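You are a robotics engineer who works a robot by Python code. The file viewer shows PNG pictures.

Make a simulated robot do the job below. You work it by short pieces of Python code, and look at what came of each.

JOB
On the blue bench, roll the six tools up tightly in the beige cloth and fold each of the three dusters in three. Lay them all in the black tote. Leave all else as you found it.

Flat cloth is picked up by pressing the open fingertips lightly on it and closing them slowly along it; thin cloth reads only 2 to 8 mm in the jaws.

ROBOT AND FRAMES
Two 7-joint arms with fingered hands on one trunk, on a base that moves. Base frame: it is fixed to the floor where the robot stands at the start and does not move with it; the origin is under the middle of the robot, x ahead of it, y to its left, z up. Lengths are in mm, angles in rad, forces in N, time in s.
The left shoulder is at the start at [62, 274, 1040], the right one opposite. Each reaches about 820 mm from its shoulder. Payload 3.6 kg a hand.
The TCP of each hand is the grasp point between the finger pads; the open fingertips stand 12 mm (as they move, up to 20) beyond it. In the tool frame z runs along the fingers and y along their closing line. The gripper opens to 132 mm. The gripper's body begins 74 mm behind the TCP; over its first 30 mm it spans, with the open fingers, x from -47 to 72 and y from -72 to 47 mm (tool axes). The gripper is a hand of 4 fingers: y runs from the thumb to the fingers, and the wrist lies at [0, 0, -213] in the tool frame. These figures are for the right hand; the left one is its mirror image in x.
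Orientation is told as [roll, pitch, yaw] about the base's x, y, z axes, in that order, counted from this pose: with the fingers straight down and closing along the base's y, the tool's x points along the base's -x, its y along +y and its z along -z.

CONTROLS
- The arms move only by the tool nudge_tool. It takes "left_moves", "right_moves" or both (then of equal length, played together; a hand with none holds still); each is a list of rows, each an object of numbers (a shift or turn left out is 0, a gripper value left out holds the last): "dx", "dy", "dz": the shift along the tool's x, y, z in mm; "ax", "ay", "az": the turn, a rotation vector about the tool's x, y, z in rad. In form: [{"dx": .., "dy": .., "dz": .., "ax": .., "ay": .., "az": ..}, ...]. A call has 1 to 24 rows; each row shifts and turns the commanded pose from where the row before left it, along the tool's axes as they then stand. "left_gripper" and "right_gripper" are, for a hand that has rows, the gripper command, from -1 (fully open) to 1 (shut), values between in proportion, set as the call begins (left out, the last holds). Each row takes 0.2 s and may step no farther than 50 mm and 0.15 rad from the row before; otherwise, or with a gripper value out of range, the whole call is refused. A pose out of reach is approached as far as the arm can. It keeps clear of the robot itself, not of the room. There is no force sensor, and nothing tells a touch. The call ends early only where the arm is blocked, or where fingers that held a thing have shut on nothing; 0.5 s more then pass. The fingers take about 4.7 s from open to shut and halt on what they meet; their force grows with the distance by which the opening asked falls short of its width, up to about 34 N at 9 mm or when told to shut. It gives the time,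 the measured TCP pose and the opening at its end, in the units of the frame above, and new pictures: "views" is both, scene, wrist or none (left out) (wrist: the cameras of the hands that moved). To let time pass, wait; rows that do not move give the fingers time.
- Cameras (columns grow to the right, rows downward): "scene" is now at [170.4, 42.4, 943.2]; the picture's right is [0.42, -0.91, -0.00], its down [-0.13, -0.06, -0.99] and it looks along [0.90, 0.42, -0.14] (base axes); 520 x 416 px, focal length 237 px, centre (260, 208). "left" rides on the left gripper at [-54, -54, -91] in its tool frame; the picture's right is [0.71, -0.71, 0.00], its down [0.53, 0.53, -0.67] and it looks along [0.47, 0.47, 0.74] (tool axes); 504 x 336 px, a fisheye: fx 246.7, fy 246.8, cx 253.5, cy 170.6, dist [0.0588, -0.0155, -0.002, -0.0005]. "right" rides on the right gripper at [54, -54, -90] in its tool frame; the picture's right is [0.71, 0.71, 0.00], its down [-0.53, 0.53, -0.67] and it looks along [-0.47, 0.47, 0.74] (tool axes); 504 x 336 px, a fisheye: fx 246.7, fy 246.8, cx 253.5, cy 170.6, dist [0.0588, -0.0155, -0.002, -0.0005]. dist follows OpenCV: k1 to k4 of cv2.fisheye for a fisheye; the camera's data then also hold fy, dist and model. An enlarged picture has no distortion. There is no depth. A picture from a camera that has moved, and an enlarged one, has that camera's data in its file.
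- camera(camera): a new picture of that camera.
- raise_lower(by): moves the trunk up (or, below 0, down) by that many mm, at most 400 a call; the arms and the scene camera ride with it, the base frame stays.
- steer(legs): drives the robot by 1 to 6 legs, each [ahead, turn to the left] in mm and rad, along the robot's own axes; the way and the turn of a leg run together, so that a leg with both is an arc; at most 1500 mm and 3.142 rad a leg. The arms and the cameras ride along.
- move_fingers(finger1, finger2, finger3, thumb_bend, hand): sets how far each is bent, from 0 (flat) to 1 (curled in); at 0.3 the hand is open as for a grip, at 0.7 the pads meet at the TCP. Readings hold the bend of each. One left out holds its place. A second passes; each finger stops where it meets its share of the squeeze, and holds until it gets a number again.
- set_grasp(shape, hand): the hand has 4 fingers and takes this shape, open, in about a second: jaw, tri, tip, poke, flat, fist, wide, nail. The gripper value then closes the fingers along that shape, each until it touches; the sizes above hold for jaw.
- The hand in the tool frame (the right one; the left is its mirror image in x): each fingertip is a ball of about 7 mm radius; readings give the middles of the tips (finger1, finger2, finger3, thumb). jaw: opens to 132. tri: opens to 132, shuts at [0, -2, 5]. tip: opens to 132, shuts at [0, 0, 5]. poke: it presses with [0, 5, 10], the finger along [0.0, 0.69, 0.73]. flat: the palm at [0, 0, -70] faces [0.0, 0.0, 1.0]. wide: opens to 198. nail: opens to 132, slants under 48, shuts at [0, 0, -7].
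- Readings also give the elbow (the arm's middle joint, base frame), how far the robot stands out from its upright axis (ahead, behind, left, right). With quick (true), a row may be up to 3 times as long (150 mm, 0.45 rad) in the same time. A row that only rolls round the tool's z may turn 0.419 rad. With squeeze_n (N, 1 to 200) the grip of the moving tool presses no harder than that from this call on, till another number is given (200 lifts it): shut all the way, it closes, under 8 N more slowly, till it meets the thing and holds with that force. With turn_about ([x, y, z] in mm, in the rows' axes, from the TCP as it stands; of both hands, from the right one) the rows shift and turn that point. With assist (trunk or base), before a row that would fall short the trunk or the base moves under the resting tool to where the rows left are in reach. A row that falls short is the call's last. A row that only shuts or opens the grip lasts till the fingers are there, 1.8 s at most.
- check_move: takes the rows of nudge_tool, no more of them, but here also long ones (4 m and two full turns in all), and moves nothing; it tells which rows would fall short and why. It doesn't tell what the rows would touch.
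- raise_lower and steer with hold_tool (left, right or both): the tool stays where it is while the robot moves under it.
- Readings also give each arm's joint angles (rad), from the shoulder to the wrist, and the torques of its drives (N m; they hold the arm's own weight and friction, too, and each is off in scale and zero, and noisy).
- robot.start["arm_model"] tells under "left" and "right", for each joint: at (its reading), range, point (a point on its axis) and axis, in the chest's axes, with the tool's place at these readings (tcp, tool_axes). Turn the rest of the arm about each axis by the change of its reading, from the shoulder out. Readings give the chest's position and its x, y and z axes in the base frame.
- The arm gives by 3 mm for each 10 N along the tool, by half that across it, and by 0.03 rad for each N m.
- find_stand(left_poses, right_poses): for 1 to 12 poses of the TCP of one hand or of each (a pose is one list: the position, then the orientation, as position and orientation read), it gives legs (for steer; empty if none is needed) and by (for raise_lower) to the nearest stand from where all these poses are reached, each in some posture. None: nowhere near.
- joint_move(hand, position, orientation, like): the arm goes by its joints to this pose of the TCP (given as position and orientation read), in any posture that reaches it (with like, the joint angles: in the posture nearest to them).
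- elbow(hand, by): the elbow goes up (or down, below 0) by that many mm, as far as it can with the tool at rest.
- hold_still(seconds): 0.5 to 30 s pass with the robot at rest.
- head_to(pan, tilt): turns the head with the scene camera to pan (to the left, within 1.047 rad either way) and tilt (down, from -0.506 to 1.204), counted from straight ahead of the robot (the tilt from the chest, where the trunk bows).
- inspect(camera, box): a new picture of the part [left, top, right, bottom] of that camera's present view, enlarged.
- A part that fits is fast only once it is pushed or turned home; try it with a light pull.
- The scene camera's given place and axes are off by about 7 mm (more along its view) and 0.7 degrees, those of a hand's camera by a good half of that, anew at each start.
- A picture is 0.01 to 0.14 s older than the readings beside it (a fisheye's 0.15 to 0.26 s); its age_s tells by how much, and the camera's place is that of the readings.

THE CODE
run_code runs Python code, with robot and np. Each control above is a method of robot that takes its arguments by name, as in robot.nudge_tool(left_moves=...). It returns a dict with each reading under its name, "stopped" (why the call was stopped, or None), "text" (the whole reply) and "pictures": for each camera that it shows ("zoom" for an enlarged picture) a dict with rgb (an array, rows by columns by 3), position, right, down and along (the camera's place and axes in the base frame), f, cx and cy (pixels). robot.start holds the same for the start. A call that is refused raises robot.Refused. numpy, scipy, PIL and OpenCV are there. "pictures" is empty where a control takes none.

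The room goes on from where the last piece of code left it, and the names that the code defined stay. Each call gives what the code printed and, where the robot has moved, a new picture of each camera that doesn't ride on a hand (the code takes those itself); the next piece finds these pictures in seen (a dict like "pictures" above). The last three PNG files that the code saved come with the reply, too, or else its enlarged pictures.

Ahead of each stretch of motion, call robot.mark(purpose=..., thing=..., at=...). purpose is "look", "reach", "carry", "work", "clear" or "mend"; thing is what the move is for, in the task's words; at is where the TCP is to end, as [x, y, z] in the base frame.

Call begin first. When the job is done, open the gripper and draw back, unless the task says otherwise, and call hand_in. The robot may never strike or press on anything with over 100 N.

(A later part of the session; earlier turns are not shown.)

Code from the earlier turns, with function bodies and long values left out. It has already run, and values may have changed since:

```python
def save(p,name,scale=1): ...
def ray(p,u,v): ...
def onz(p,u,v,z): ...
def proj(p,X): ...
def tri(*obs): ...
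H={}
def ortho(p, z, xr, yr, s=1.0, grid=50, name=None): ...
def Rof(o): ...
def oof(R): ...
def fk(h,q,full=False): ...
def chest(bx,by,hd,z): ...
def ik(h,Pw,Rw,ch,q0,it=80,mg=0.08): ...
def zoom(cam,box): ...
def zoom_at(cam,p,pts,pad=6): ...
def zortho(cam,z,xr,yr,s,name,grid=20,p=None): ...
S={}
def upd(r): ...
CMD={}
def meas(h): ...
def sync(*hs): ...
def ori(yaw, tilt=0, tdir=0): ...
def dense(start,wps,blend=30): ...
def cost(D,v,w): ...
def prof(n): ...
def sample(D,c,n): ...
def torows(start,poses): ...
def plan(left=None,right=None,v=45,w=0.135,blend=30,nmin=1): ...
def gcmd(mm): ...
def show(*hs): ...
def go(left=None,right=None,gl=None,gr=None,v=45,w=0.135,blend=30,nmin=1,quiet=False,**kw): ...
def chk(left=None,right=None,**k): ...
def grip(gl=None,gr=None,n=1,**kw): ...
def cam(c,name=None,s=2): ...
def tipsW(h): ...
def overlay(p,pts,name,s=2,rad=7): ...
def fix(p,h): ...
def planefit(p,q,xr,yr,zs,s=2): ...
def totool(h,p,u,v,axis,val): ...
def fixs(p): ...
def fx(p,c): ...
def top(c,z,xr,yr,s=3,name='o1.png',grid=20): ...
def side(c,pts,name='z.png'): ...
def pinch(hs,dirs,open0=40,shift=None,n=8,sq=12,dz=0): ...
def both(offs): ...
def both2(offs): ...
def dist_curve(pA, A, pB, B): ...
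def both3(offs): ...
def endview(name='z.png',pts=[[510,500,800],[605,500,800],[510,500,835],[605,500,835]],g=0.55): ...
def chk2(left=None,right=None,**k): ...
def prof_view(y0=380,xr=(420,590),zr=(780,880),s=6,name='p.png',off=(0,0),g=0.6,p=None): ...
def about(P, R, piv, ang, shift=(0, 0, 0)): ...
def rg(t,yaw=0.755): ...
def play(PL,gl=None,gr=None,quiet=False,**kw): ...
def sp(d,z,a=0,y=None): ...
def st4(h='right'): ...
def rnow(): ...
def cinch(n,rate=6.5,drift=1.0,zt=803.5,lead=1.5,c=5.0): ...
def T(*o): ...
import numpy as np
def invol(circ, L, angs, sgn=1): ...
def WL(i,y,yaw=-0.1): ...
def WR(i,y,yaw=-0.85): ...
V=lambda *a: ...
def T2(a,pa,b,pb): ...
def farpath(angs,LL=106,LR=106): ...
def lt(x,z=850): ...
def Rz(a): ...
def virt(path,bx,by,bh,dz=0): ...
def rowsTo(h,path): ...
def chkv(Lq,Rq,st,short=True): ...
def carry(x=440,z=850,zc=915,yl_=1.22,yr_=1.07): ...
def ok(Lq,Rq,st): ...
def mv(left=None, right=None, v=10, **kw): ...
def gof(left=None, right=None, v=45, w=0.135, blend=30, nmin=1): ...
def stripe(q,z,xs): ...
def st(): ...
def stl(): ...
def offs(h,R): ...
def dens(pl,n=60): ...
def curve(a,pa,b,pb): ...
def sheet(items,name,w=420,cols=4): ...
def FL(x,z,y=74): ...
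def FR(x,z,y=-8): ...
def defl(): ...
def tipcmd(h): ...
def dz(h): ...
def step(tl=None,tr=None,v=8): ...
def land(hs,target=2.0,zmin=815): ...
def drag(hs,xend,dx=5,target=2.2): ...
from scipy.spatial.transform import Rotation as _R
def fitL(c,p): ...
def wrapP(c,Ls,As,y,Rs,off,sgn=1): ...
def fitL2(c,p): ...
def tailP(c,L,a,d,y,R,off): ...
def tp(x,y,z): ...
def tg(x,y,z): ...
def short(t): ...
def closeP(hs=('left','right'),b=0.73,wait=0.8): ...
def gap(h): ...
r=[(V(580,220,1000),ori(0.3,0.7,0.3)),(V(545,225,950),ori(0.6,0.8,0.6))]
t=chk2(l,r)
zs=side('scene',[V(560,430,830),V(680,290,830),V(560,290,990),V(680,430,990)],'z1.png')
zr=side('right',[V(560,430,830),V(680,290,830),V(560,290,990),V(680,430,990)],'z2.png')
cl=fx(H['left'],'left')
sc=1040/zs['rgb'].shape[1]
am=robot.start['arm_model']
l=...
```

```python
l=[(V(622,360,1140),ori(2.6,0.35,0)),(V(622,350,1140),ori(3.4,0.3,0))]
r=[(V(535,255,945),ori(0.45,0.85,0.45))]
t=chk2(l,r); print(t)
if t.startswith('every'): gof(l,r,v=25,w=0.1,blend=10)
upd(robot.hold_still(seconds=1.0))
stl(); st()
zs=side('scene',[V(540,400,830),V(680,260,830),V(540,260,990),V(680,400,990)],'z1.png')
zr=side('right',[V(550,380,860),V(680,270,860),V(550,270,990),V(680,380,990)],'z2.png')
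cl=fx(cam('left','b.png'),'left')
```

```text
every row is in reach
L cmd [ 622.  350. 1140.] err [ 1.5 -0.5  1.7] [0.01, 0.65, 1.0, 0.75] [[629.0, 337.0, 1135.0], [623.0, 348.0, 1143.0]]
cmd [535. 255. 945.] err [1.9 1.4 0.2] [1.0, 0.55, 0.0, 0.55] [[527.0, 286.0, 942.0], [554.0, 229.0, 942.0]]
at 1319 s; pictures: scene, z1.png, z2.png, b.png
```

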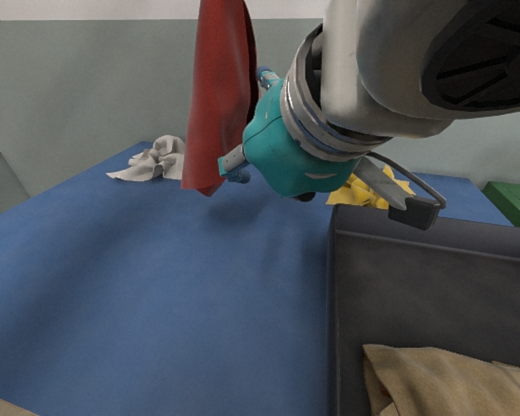

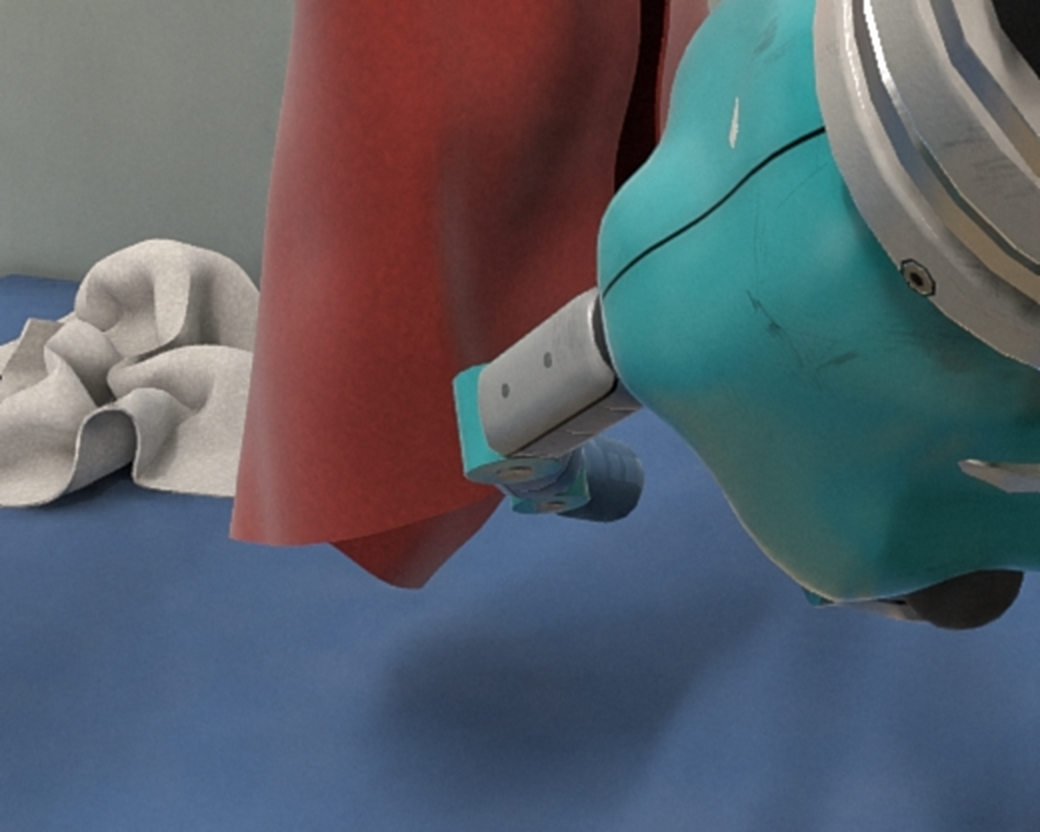

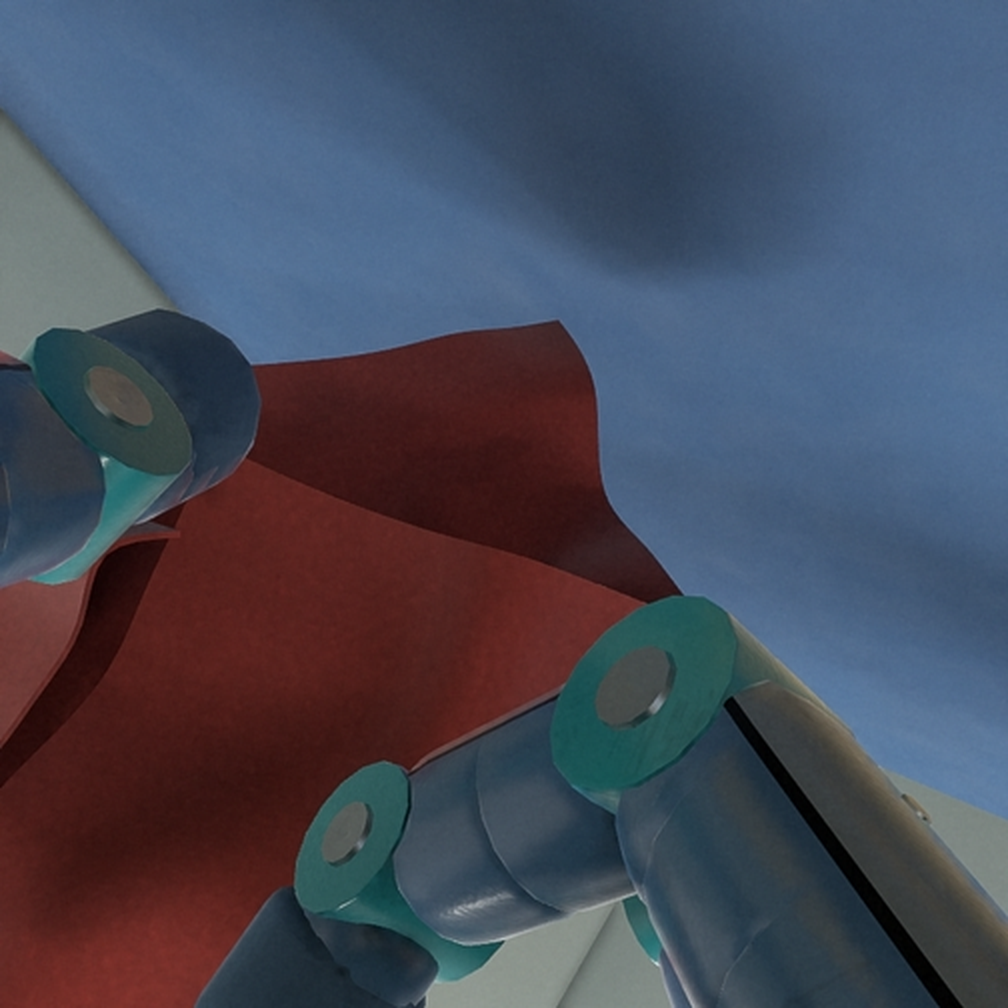

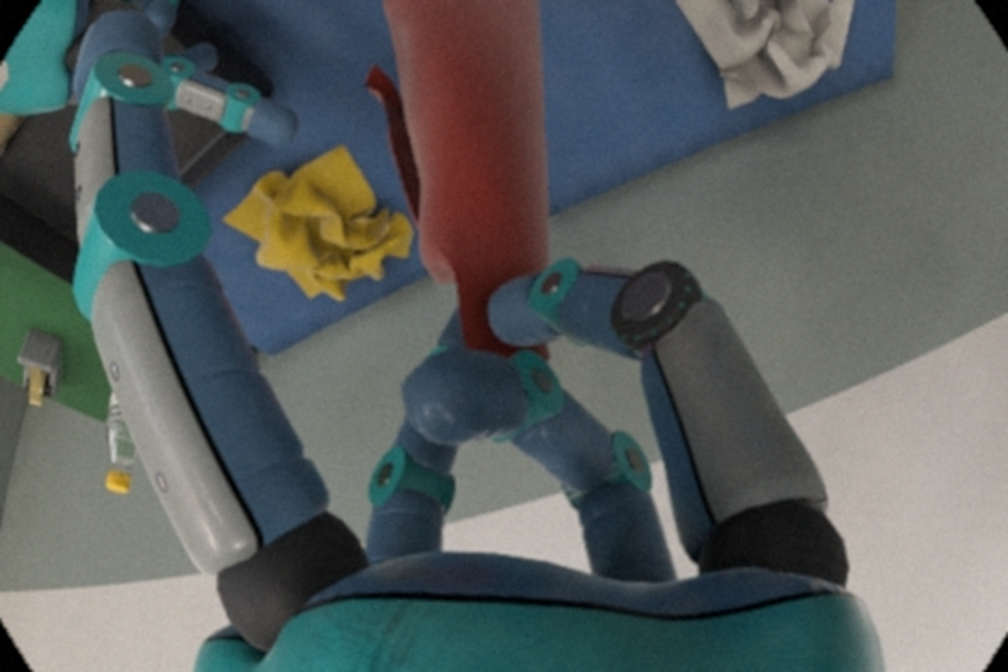

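```python
sr=1008/zr['rgb'].shape[1]
print('A',tri((zr,180/sr,535/sr),(cl,376/2,68/2)))
zl=side('left',[V(590,330,940),V(700,280,900),V(590,280,1000),V(700,330,1000)],'z1.png')
zr2=side('right',[V(590,330,900),V(700,280,900),V(590,280,1020),V(700,330,1020)],'z2.png')
cr=fx(cam('right','c.png'),'right')
```

```text
A (array([622.9, 295.6, 938.6]), [1.5, 1.5])
at 1319 s; pictures: z1.png, z2.png, c.png
```

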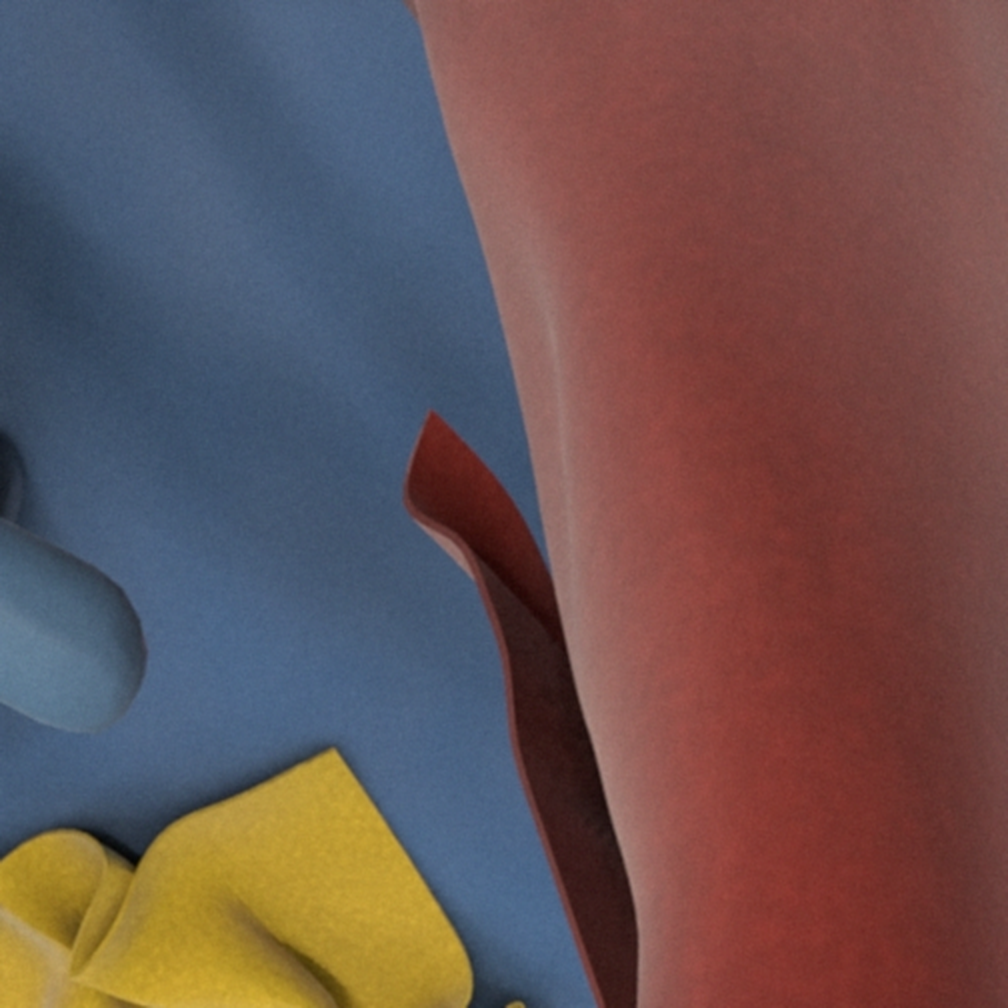

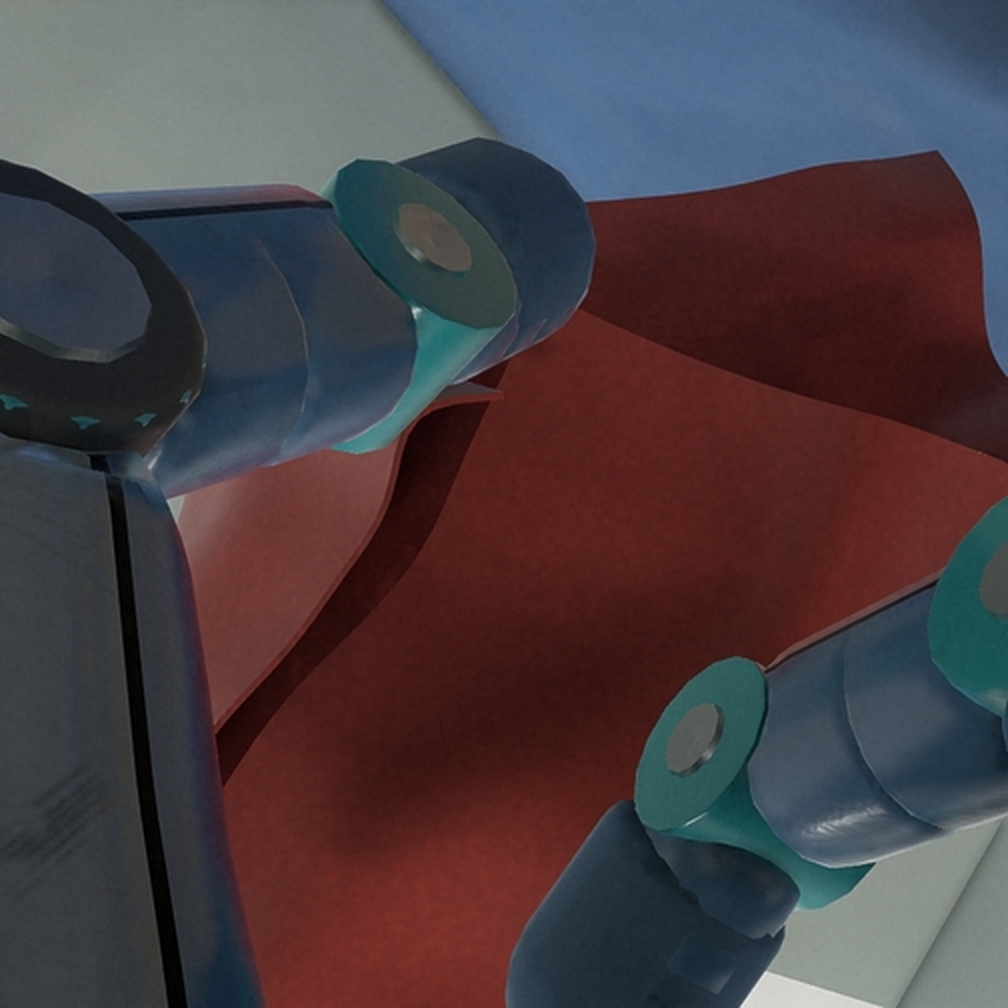

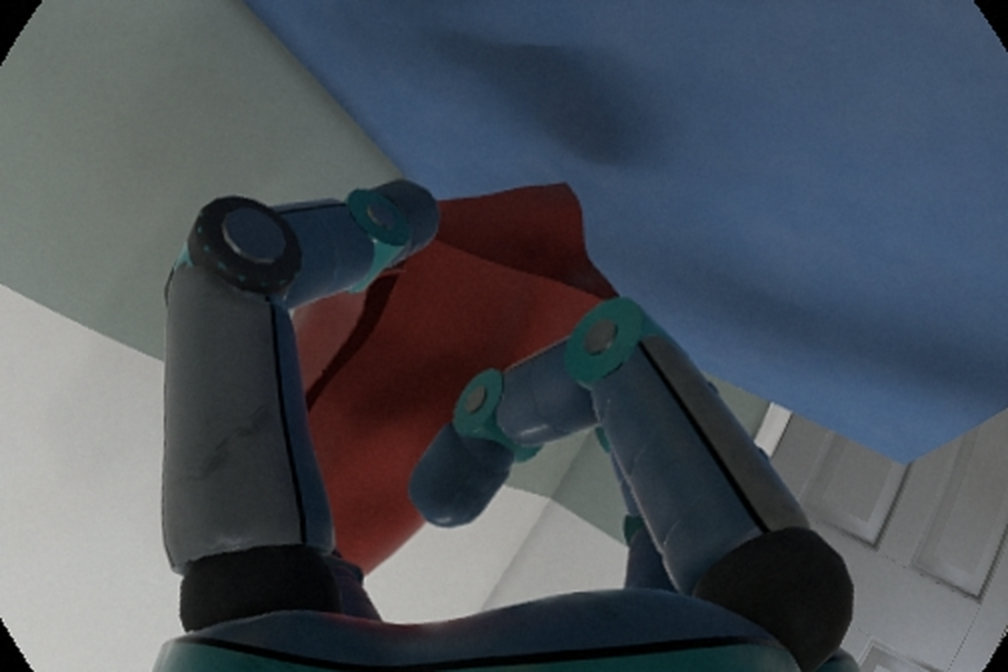

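```python
print(T2(zl,(431,411),zr2,(503,396)))
curve(zl,[(405,495),(440,528),(478,568),(505,660),(515,740),(550,880)],zr2,[(503,397),(440,402),(402,432),(395,480),(380,530),(320,610),(218,730)])
o,d=ray(zl,520/sr,510/sr); 
for z in (935,930,925): print(z,(o+d*(z-o[2])/d[2]).round(0), onz(zl,552/sr,580/sr,z).round(0))
print('other flap'); curve(zr2,[(540,340),(470,440),(420,560),(320,680),(225,780)],zl,[(410,10),(470,210),(520,400),(545,560),(575,680),(620,830),(640,950)])
```

```text
(array([621.3, 295.3, 938.2]), [2.5, 2.5])
(405, 495) [623.8 288.2 943.9] [0.2, 0.2] [462. 400.]
(440, 528) [629.5 289.6 946.3] [0.1, 0.1] [434. 407.]
(478, 568) [635.  291.9 951. ] [0.0, 0.0] [406. 429.]
(505, 660) [634.2 297.5 982. ] [0.0, 0.0] [318. 612.]
(515, 740) [636.2 297.2 998. ] [0.1, 0.1] [249. 694.]
(550, 880) [ 644.8  297.3 1009.4] [5.5, 5.5] [218. 730.]
935 [638. 298. 935.] [649. 295. 935.]
930 [640. 296. 930.] [651. 293. 930.]
925 [642. 294. 925.] [654. 291. 925.]
other flap
(540, 340) [633.8 302.7 926. ] [0.1, 0.1] [526. 436.]
(470, 440) [635.1 303.4 946.1] [0.1, 0.1] [537. 509.]
(420, 560) [632.4 306.5 966.9] [0.3, 0.3] [545. 557.]
(320, 680) [636.6 307.2 991.5] [0.2, 0.2] [574. 676.]
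(225, 780) [ 642.5  307.8 1013.3] [0.2, 0.2] [613. 806.]
at 1319 s; pictures: none, as the robot has not moved
```

```python
RH=ori(0.12,1.45,0.12)
robot.mark(purpose='mend',thing='red duster',at=[640,291,944])
r=[(V(580,278,946),ori(0.2,1.35,0.2)),(V(612,287,945),RH)]
t=chk2(None,r+[(V(640,291,944),RH)]); print(t)
if t.startswith('every'):
    upd(robot.move_fingers(finger2=0.62,thumb_bend=0.58,hand='right'))
    gof(None,r,v=18,w=0.11,blend=10)
st(); print(tipsW('right').round(0))
zl=side('left',[V(590,330,940),V(680,260,920),V(590,260,980),V(680,330,980)],'z1.png')
zr2=side('right',[V(600,320,920),V(670,260,920),V(600,260,980),V(670,320,980)],'z2.png')
```

```text
every row is in reach
cmd [612. 287. 945.] err [1.9 1.  0.6] [1.0, 0.62, 0.0, 0.58] [[617.0, 309.0, 945.0], [623.0, 262.0, 945.0]]
[[ 579.  283.  967.]
 [ 617.  309.  945.]
 [ 611.  288. 1048.]
 [ 623.  262.  945.]]
at 1323 s; pictures: scene, z1.png, z2.png
```

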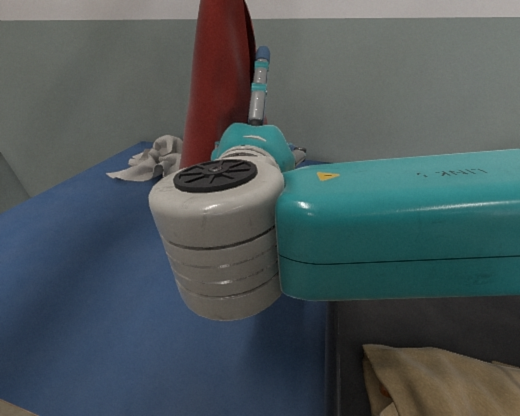

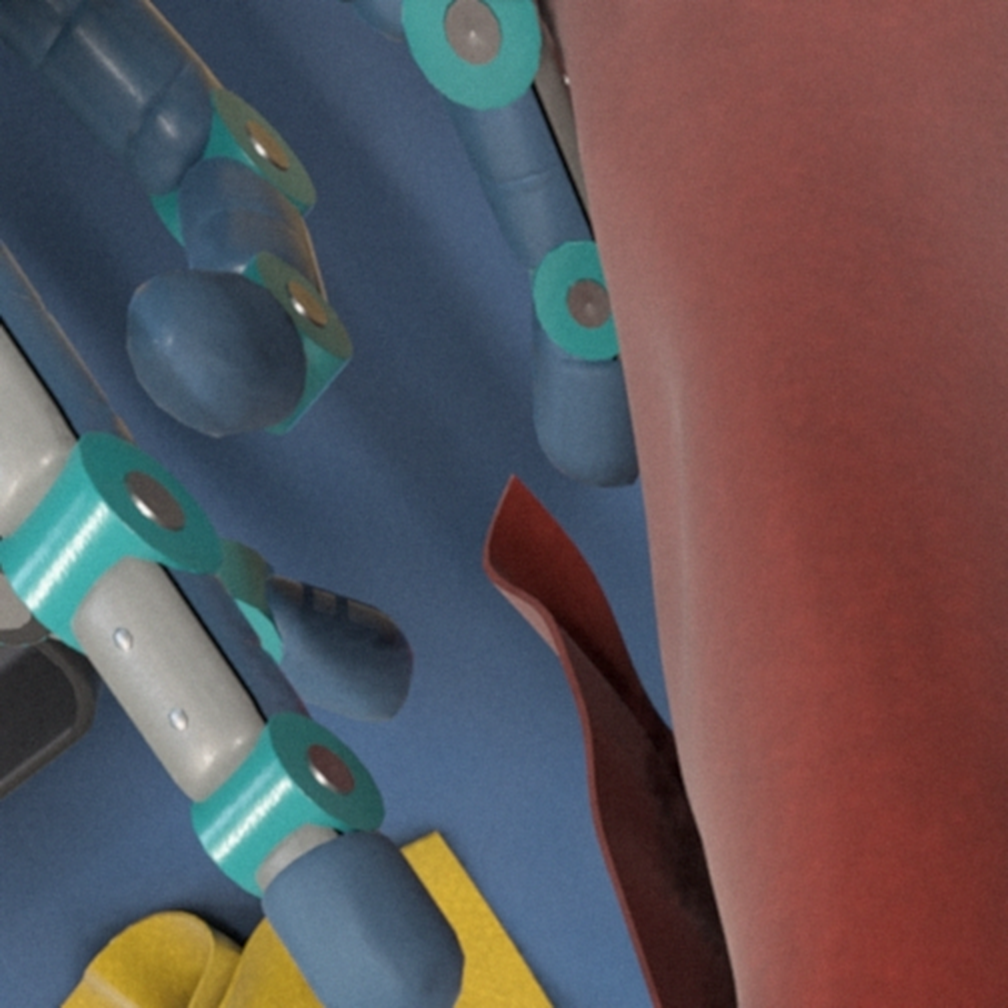

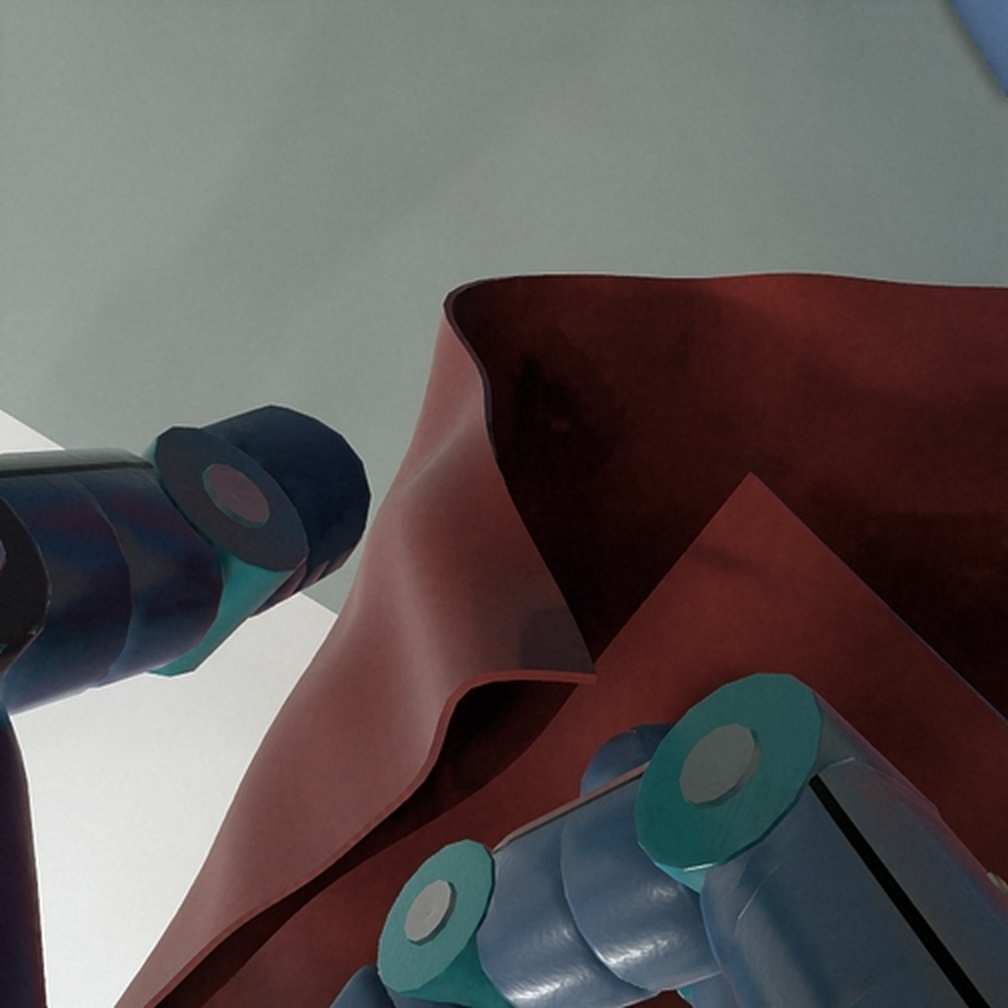

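```python
gof(None,[(V(640,289,946),RH)],v=10)
closeP(('right',)); st(); print(gap('right'))
zl=side('left',[V(590,330,940),V(680,260,920),V(590,260,980),V(680,330,980)],'z1.png')
zr2=side('right',[V(620,320,920),V(680,260,920),V(620,260,980),V(680,320,980)],'z2.png')
```

```text
cmd [640. 289. 946.] err [1.9 1.6 0.2] [1.0, 0.7, 0.0, 0.71] [[645.0, 298.0, 946.0], [647.0, 285.0, 946.0]]
13.3
at 1327 s; pictures: scene, z1.png, z2.png
```

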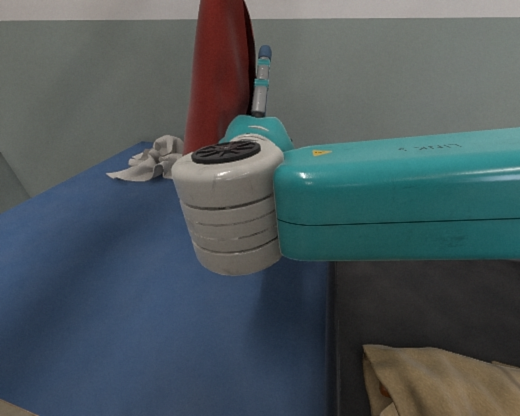

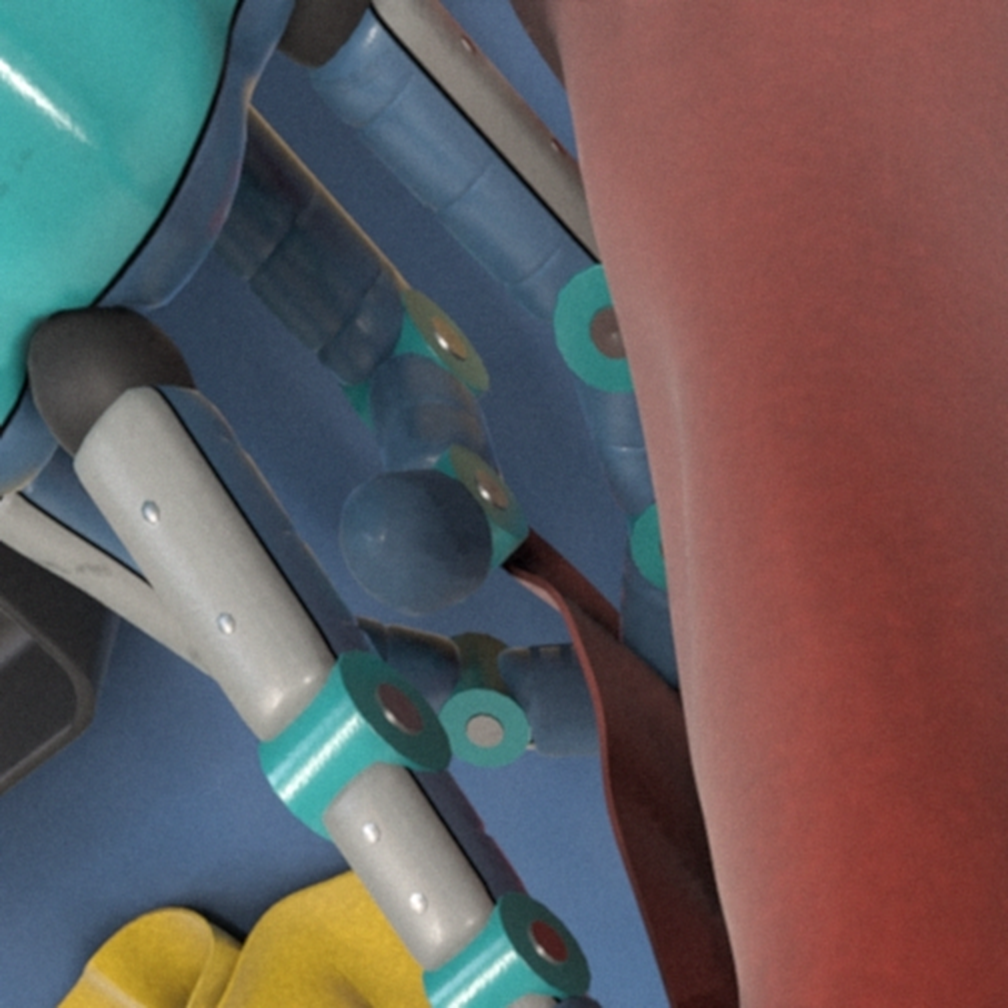

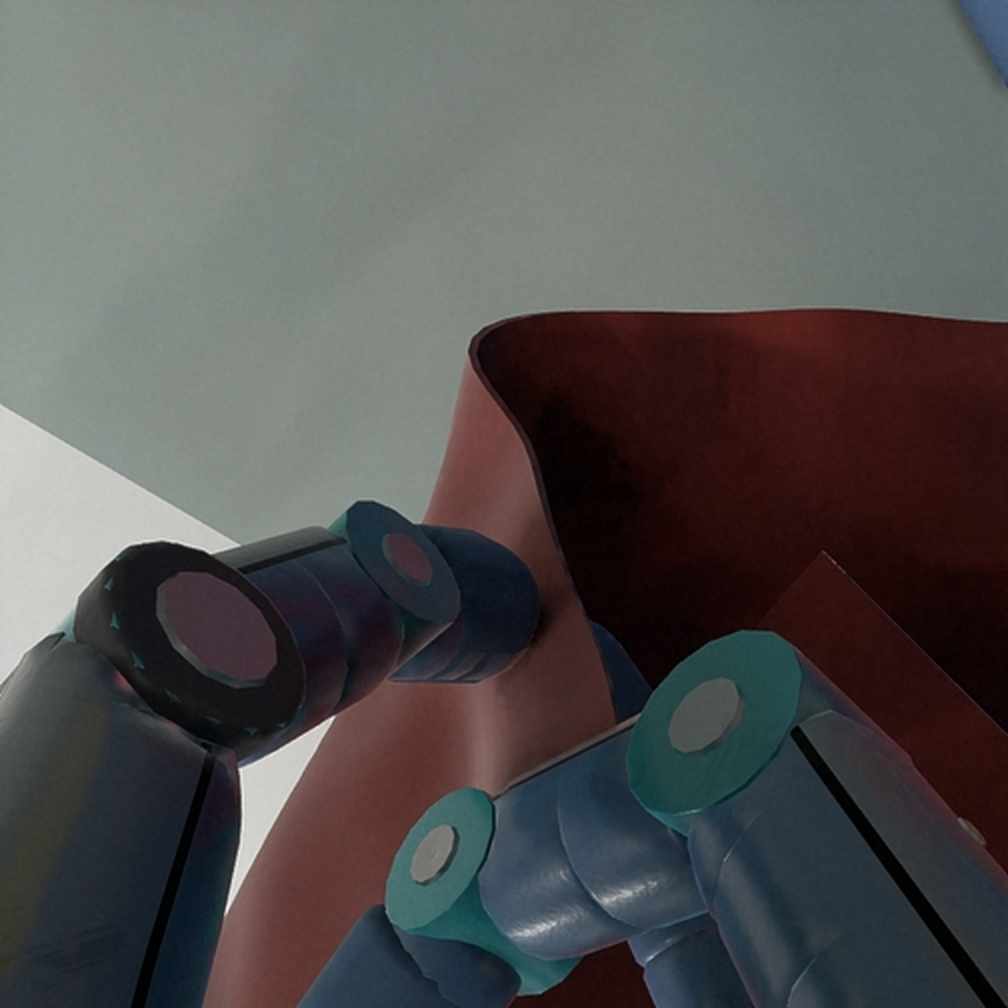

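```python
robot.mark(purpose='carry',thing='red duster',at=[600,280,1110])
def pinchP(h): return tipsW(h)[[1,3]].mean(0)
def pinchOff(h): return meas(h)[1].T@(pinchP(h)-meas(h)[0])
offL=pinchOff('left'); offR=pinchOff('right'); print(offL,offR)
from scipy.spatial.transform import Slerp
def sl(Ra,Rb,s): return Slerp([0,1],_R.from_matrix([Ra,Rb]))(s).as_matrix()
pl0=CMD['left'][0]+CMD['left'][1]@offL; pr0=CMD['right'][0]+CMD['right'][1]@offR
pl1=V(600,472,1112); pr1=V(600,280,1110)
RLh=ori(1.65,0.45,0); RRh=ori(1.45,0.55,0)
l=[];r=[]
for s in (0.2,0.4,0.6,0.8,1.0):
    m=(pl0+pr0)/2*(1-s)+(pl1+pr1)/2*s; d=(pl0-pr0)*(1-s)+(pl1-pr1)*s; d=d/np.linalg.norm(d)*(188 if s<1 else 192)
    Ra=sl(CMD['left'][1],RLh,s); Rb=sl(CMD['right'][1],RRh,s)
    l.append((m+d/2-Ra@offL,Ra)); r.append((m-d/2-Rb@offR,Rb))
print([p[0].round(0).tolist() for p in l]); print([p[0].round(0).tolist() for p in r])
t=chk2(l,r,v=20,w=0.1); print(t)
if t.startswith('every'):
    gof(l,r,v=20,w=0.1,blend=15); upd(robot.hold_still(seconds=1.0))
stl(); st(); print(gap('left'),gap('right'))
c=cam('scene','a.png'); c=cam('left','b.png'); c=cam('right','c.png')
```

```text
[-0.1   6.9   3.35] [-0.05  0.35  4.4 ]
[[619.0, 379.0, 1142.0], [615.0, 411.0, 1142.0], [612.0, 438.0, 1135.0], [609.0, 458.0, 1125.0], [605.0, 472.0, 1118.0]]
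[[632.0, 284.0, 974.0], [624.0, 275.0, 1003.0], [615.0, 270.0, 1040.0], [607.0, 272.0, 1078.0], [598.0, 280.0, 1114.0]]
every row is in reach
L cmd [ 604.7  472.4 1118. ] err [0.9 0.2 1.7] [0.01, 0.65, 1.0, 0.75] [[598.0, 472.0, 1107.0], [604.0, 473.0, 1120.0]]
cmd [ 598.   279.9 1113.9] err [1.4 1.6 0.4] [1.0, 0.7, 0.0, 0.71] [[596.0, 282.0, 1106.0], [607.0, 281.0, 1114.0]]
14.5 13.2
at 1333 s; pictures: scene, a.png, b.png, c.png
```

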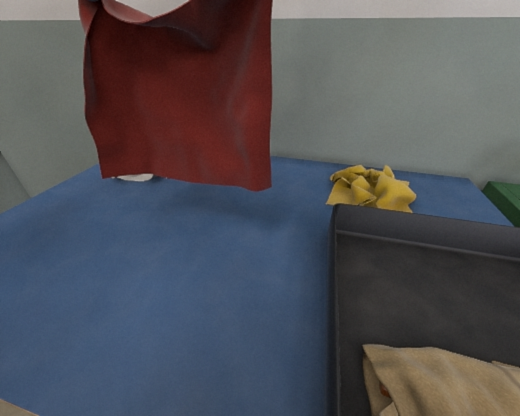

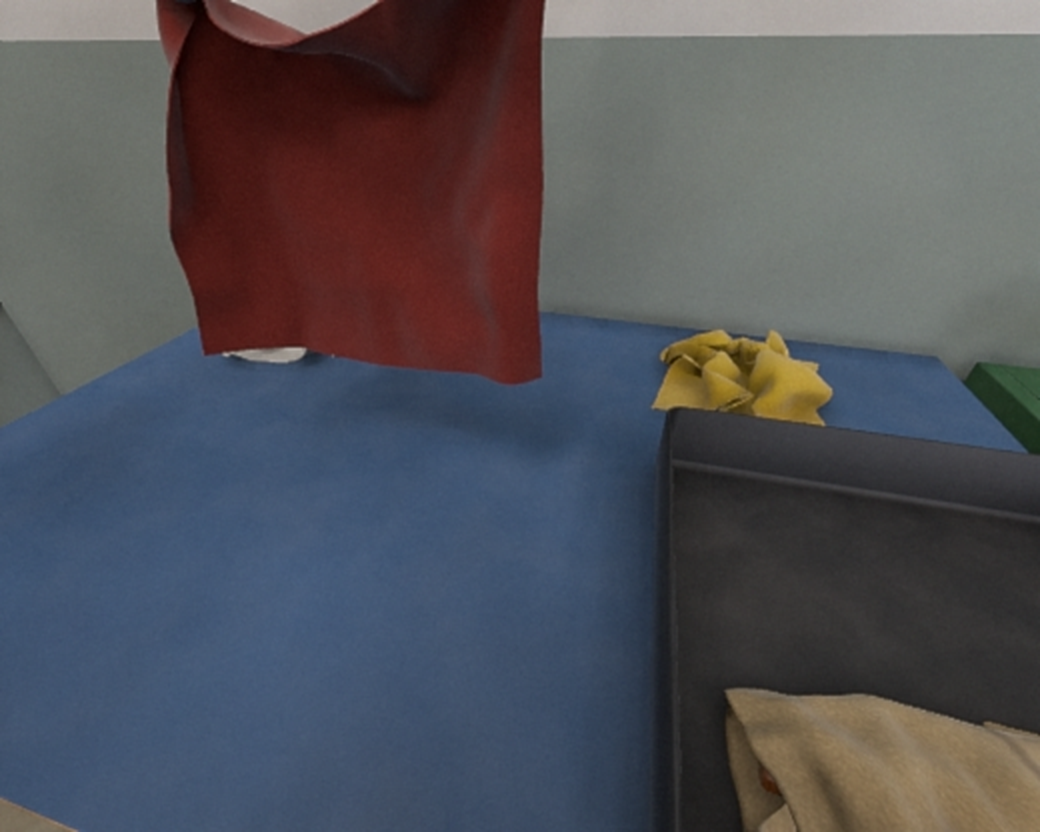

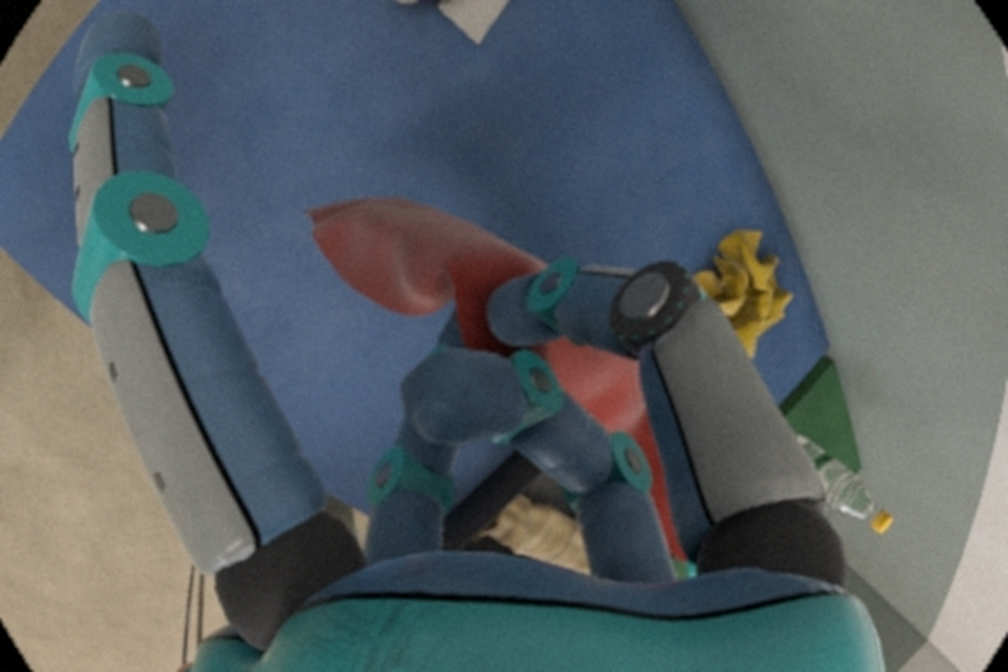

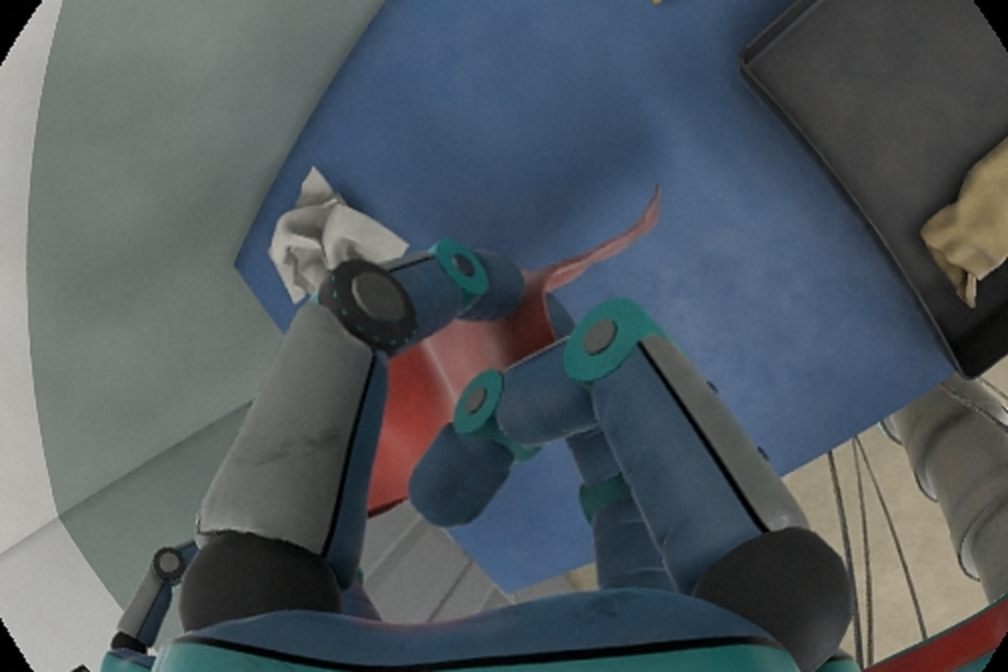

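```python
cs=fx(H['scene'],'scene'); cl=fx(H['left'],'left'); cr=fx(H['right'],'right')
a=tri((cs,205/2,355/2),(cl,309/2,212/2)); b=tri((cs,541/2,378/2),(cr,657/2,186/2)); print(a,b,np.linalg.norm(a[0]-b[0]))
print(pinchP('left'),pinchP('right'))
zs=side('scene',[V(600,520,980),V(600,250,980),V(600,250,1100),V(600,520,1100)],'z1.png')
zl=side('left',[V(570,510,1080),V(630,440,1080),V(570,440,1130),V(630,510,1130)],'z2.png')
```

```text
(array([557.8, 512.8, 901.5]), [2.8, 2.8]) (array([613.6, 269. , 877.4]), [1.6, 1.6]) 251.26259172427555
[ 600.847  472.141 1113.697] [ 601.669  281.282 1110.001]
at 1333 s; pictures: z1.png, z2.png
```

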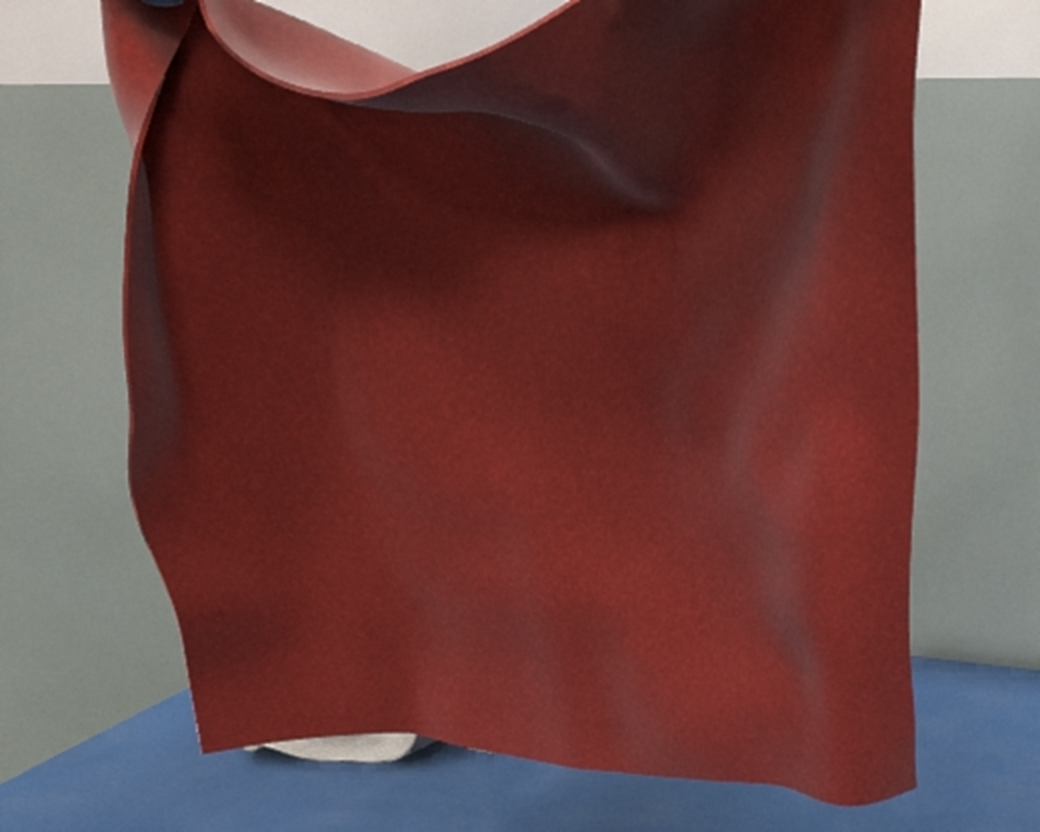

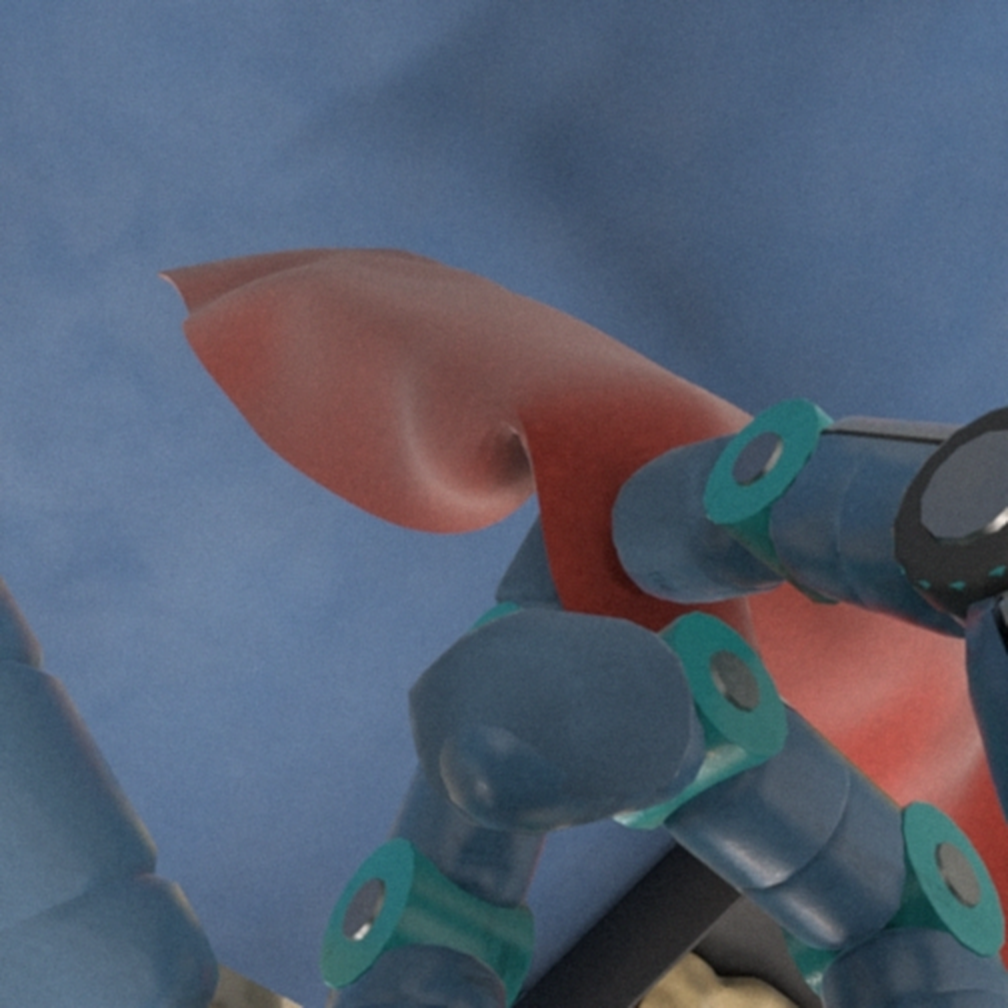

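```python
def PP(x,z,yl_,yr_,tl,dz=0,dx=0,yawL=1.65,yawR=1.45):
    Ra=ori(yawL,tl,0); Rb=ori(yawR,tl,0)
    return (V(x+dx,yl_,z+dz)-Ra@offL-V(0.5,0.2,1.5),Ra),(V(x,yr_,z)-Rb@offR-V(1.4,1.5,0.3),Rb)
def both(seq,**k):
    l=[s[0] for s in seq]; r=[s[1] for s in seq]
    t=chk2(l,r,**k)
    if t.startswith('every'): gof(l,r,**k)
    else: print(t)
robot.mark(purpose='work',thing='red duster',at=[485,280,935])
seq=[PP(625,1070,484,281,0.5,-12),PP(615,1042,484,281,0.5,-12),PP(580,1015,484,281,0.45,-12),PP(485,932,484,281,0.35,-12)]
both(seq,v=16,blend=15)
print(pinchP('left'),pinchP('right'),gap('left'),gap('right'))
c=cam('scene','a.png'); top('left',803,(440,680),(230,560),3,'o2.png'); top('right',800,(440,680),(230,560),3,'o3.png')
```

```text
[484.465 484.039 920.808] [485.464 280.213 931.933] 14.5 13.2
at 1337 s; pictures: scene, a.png, o2.png, o3.png
```

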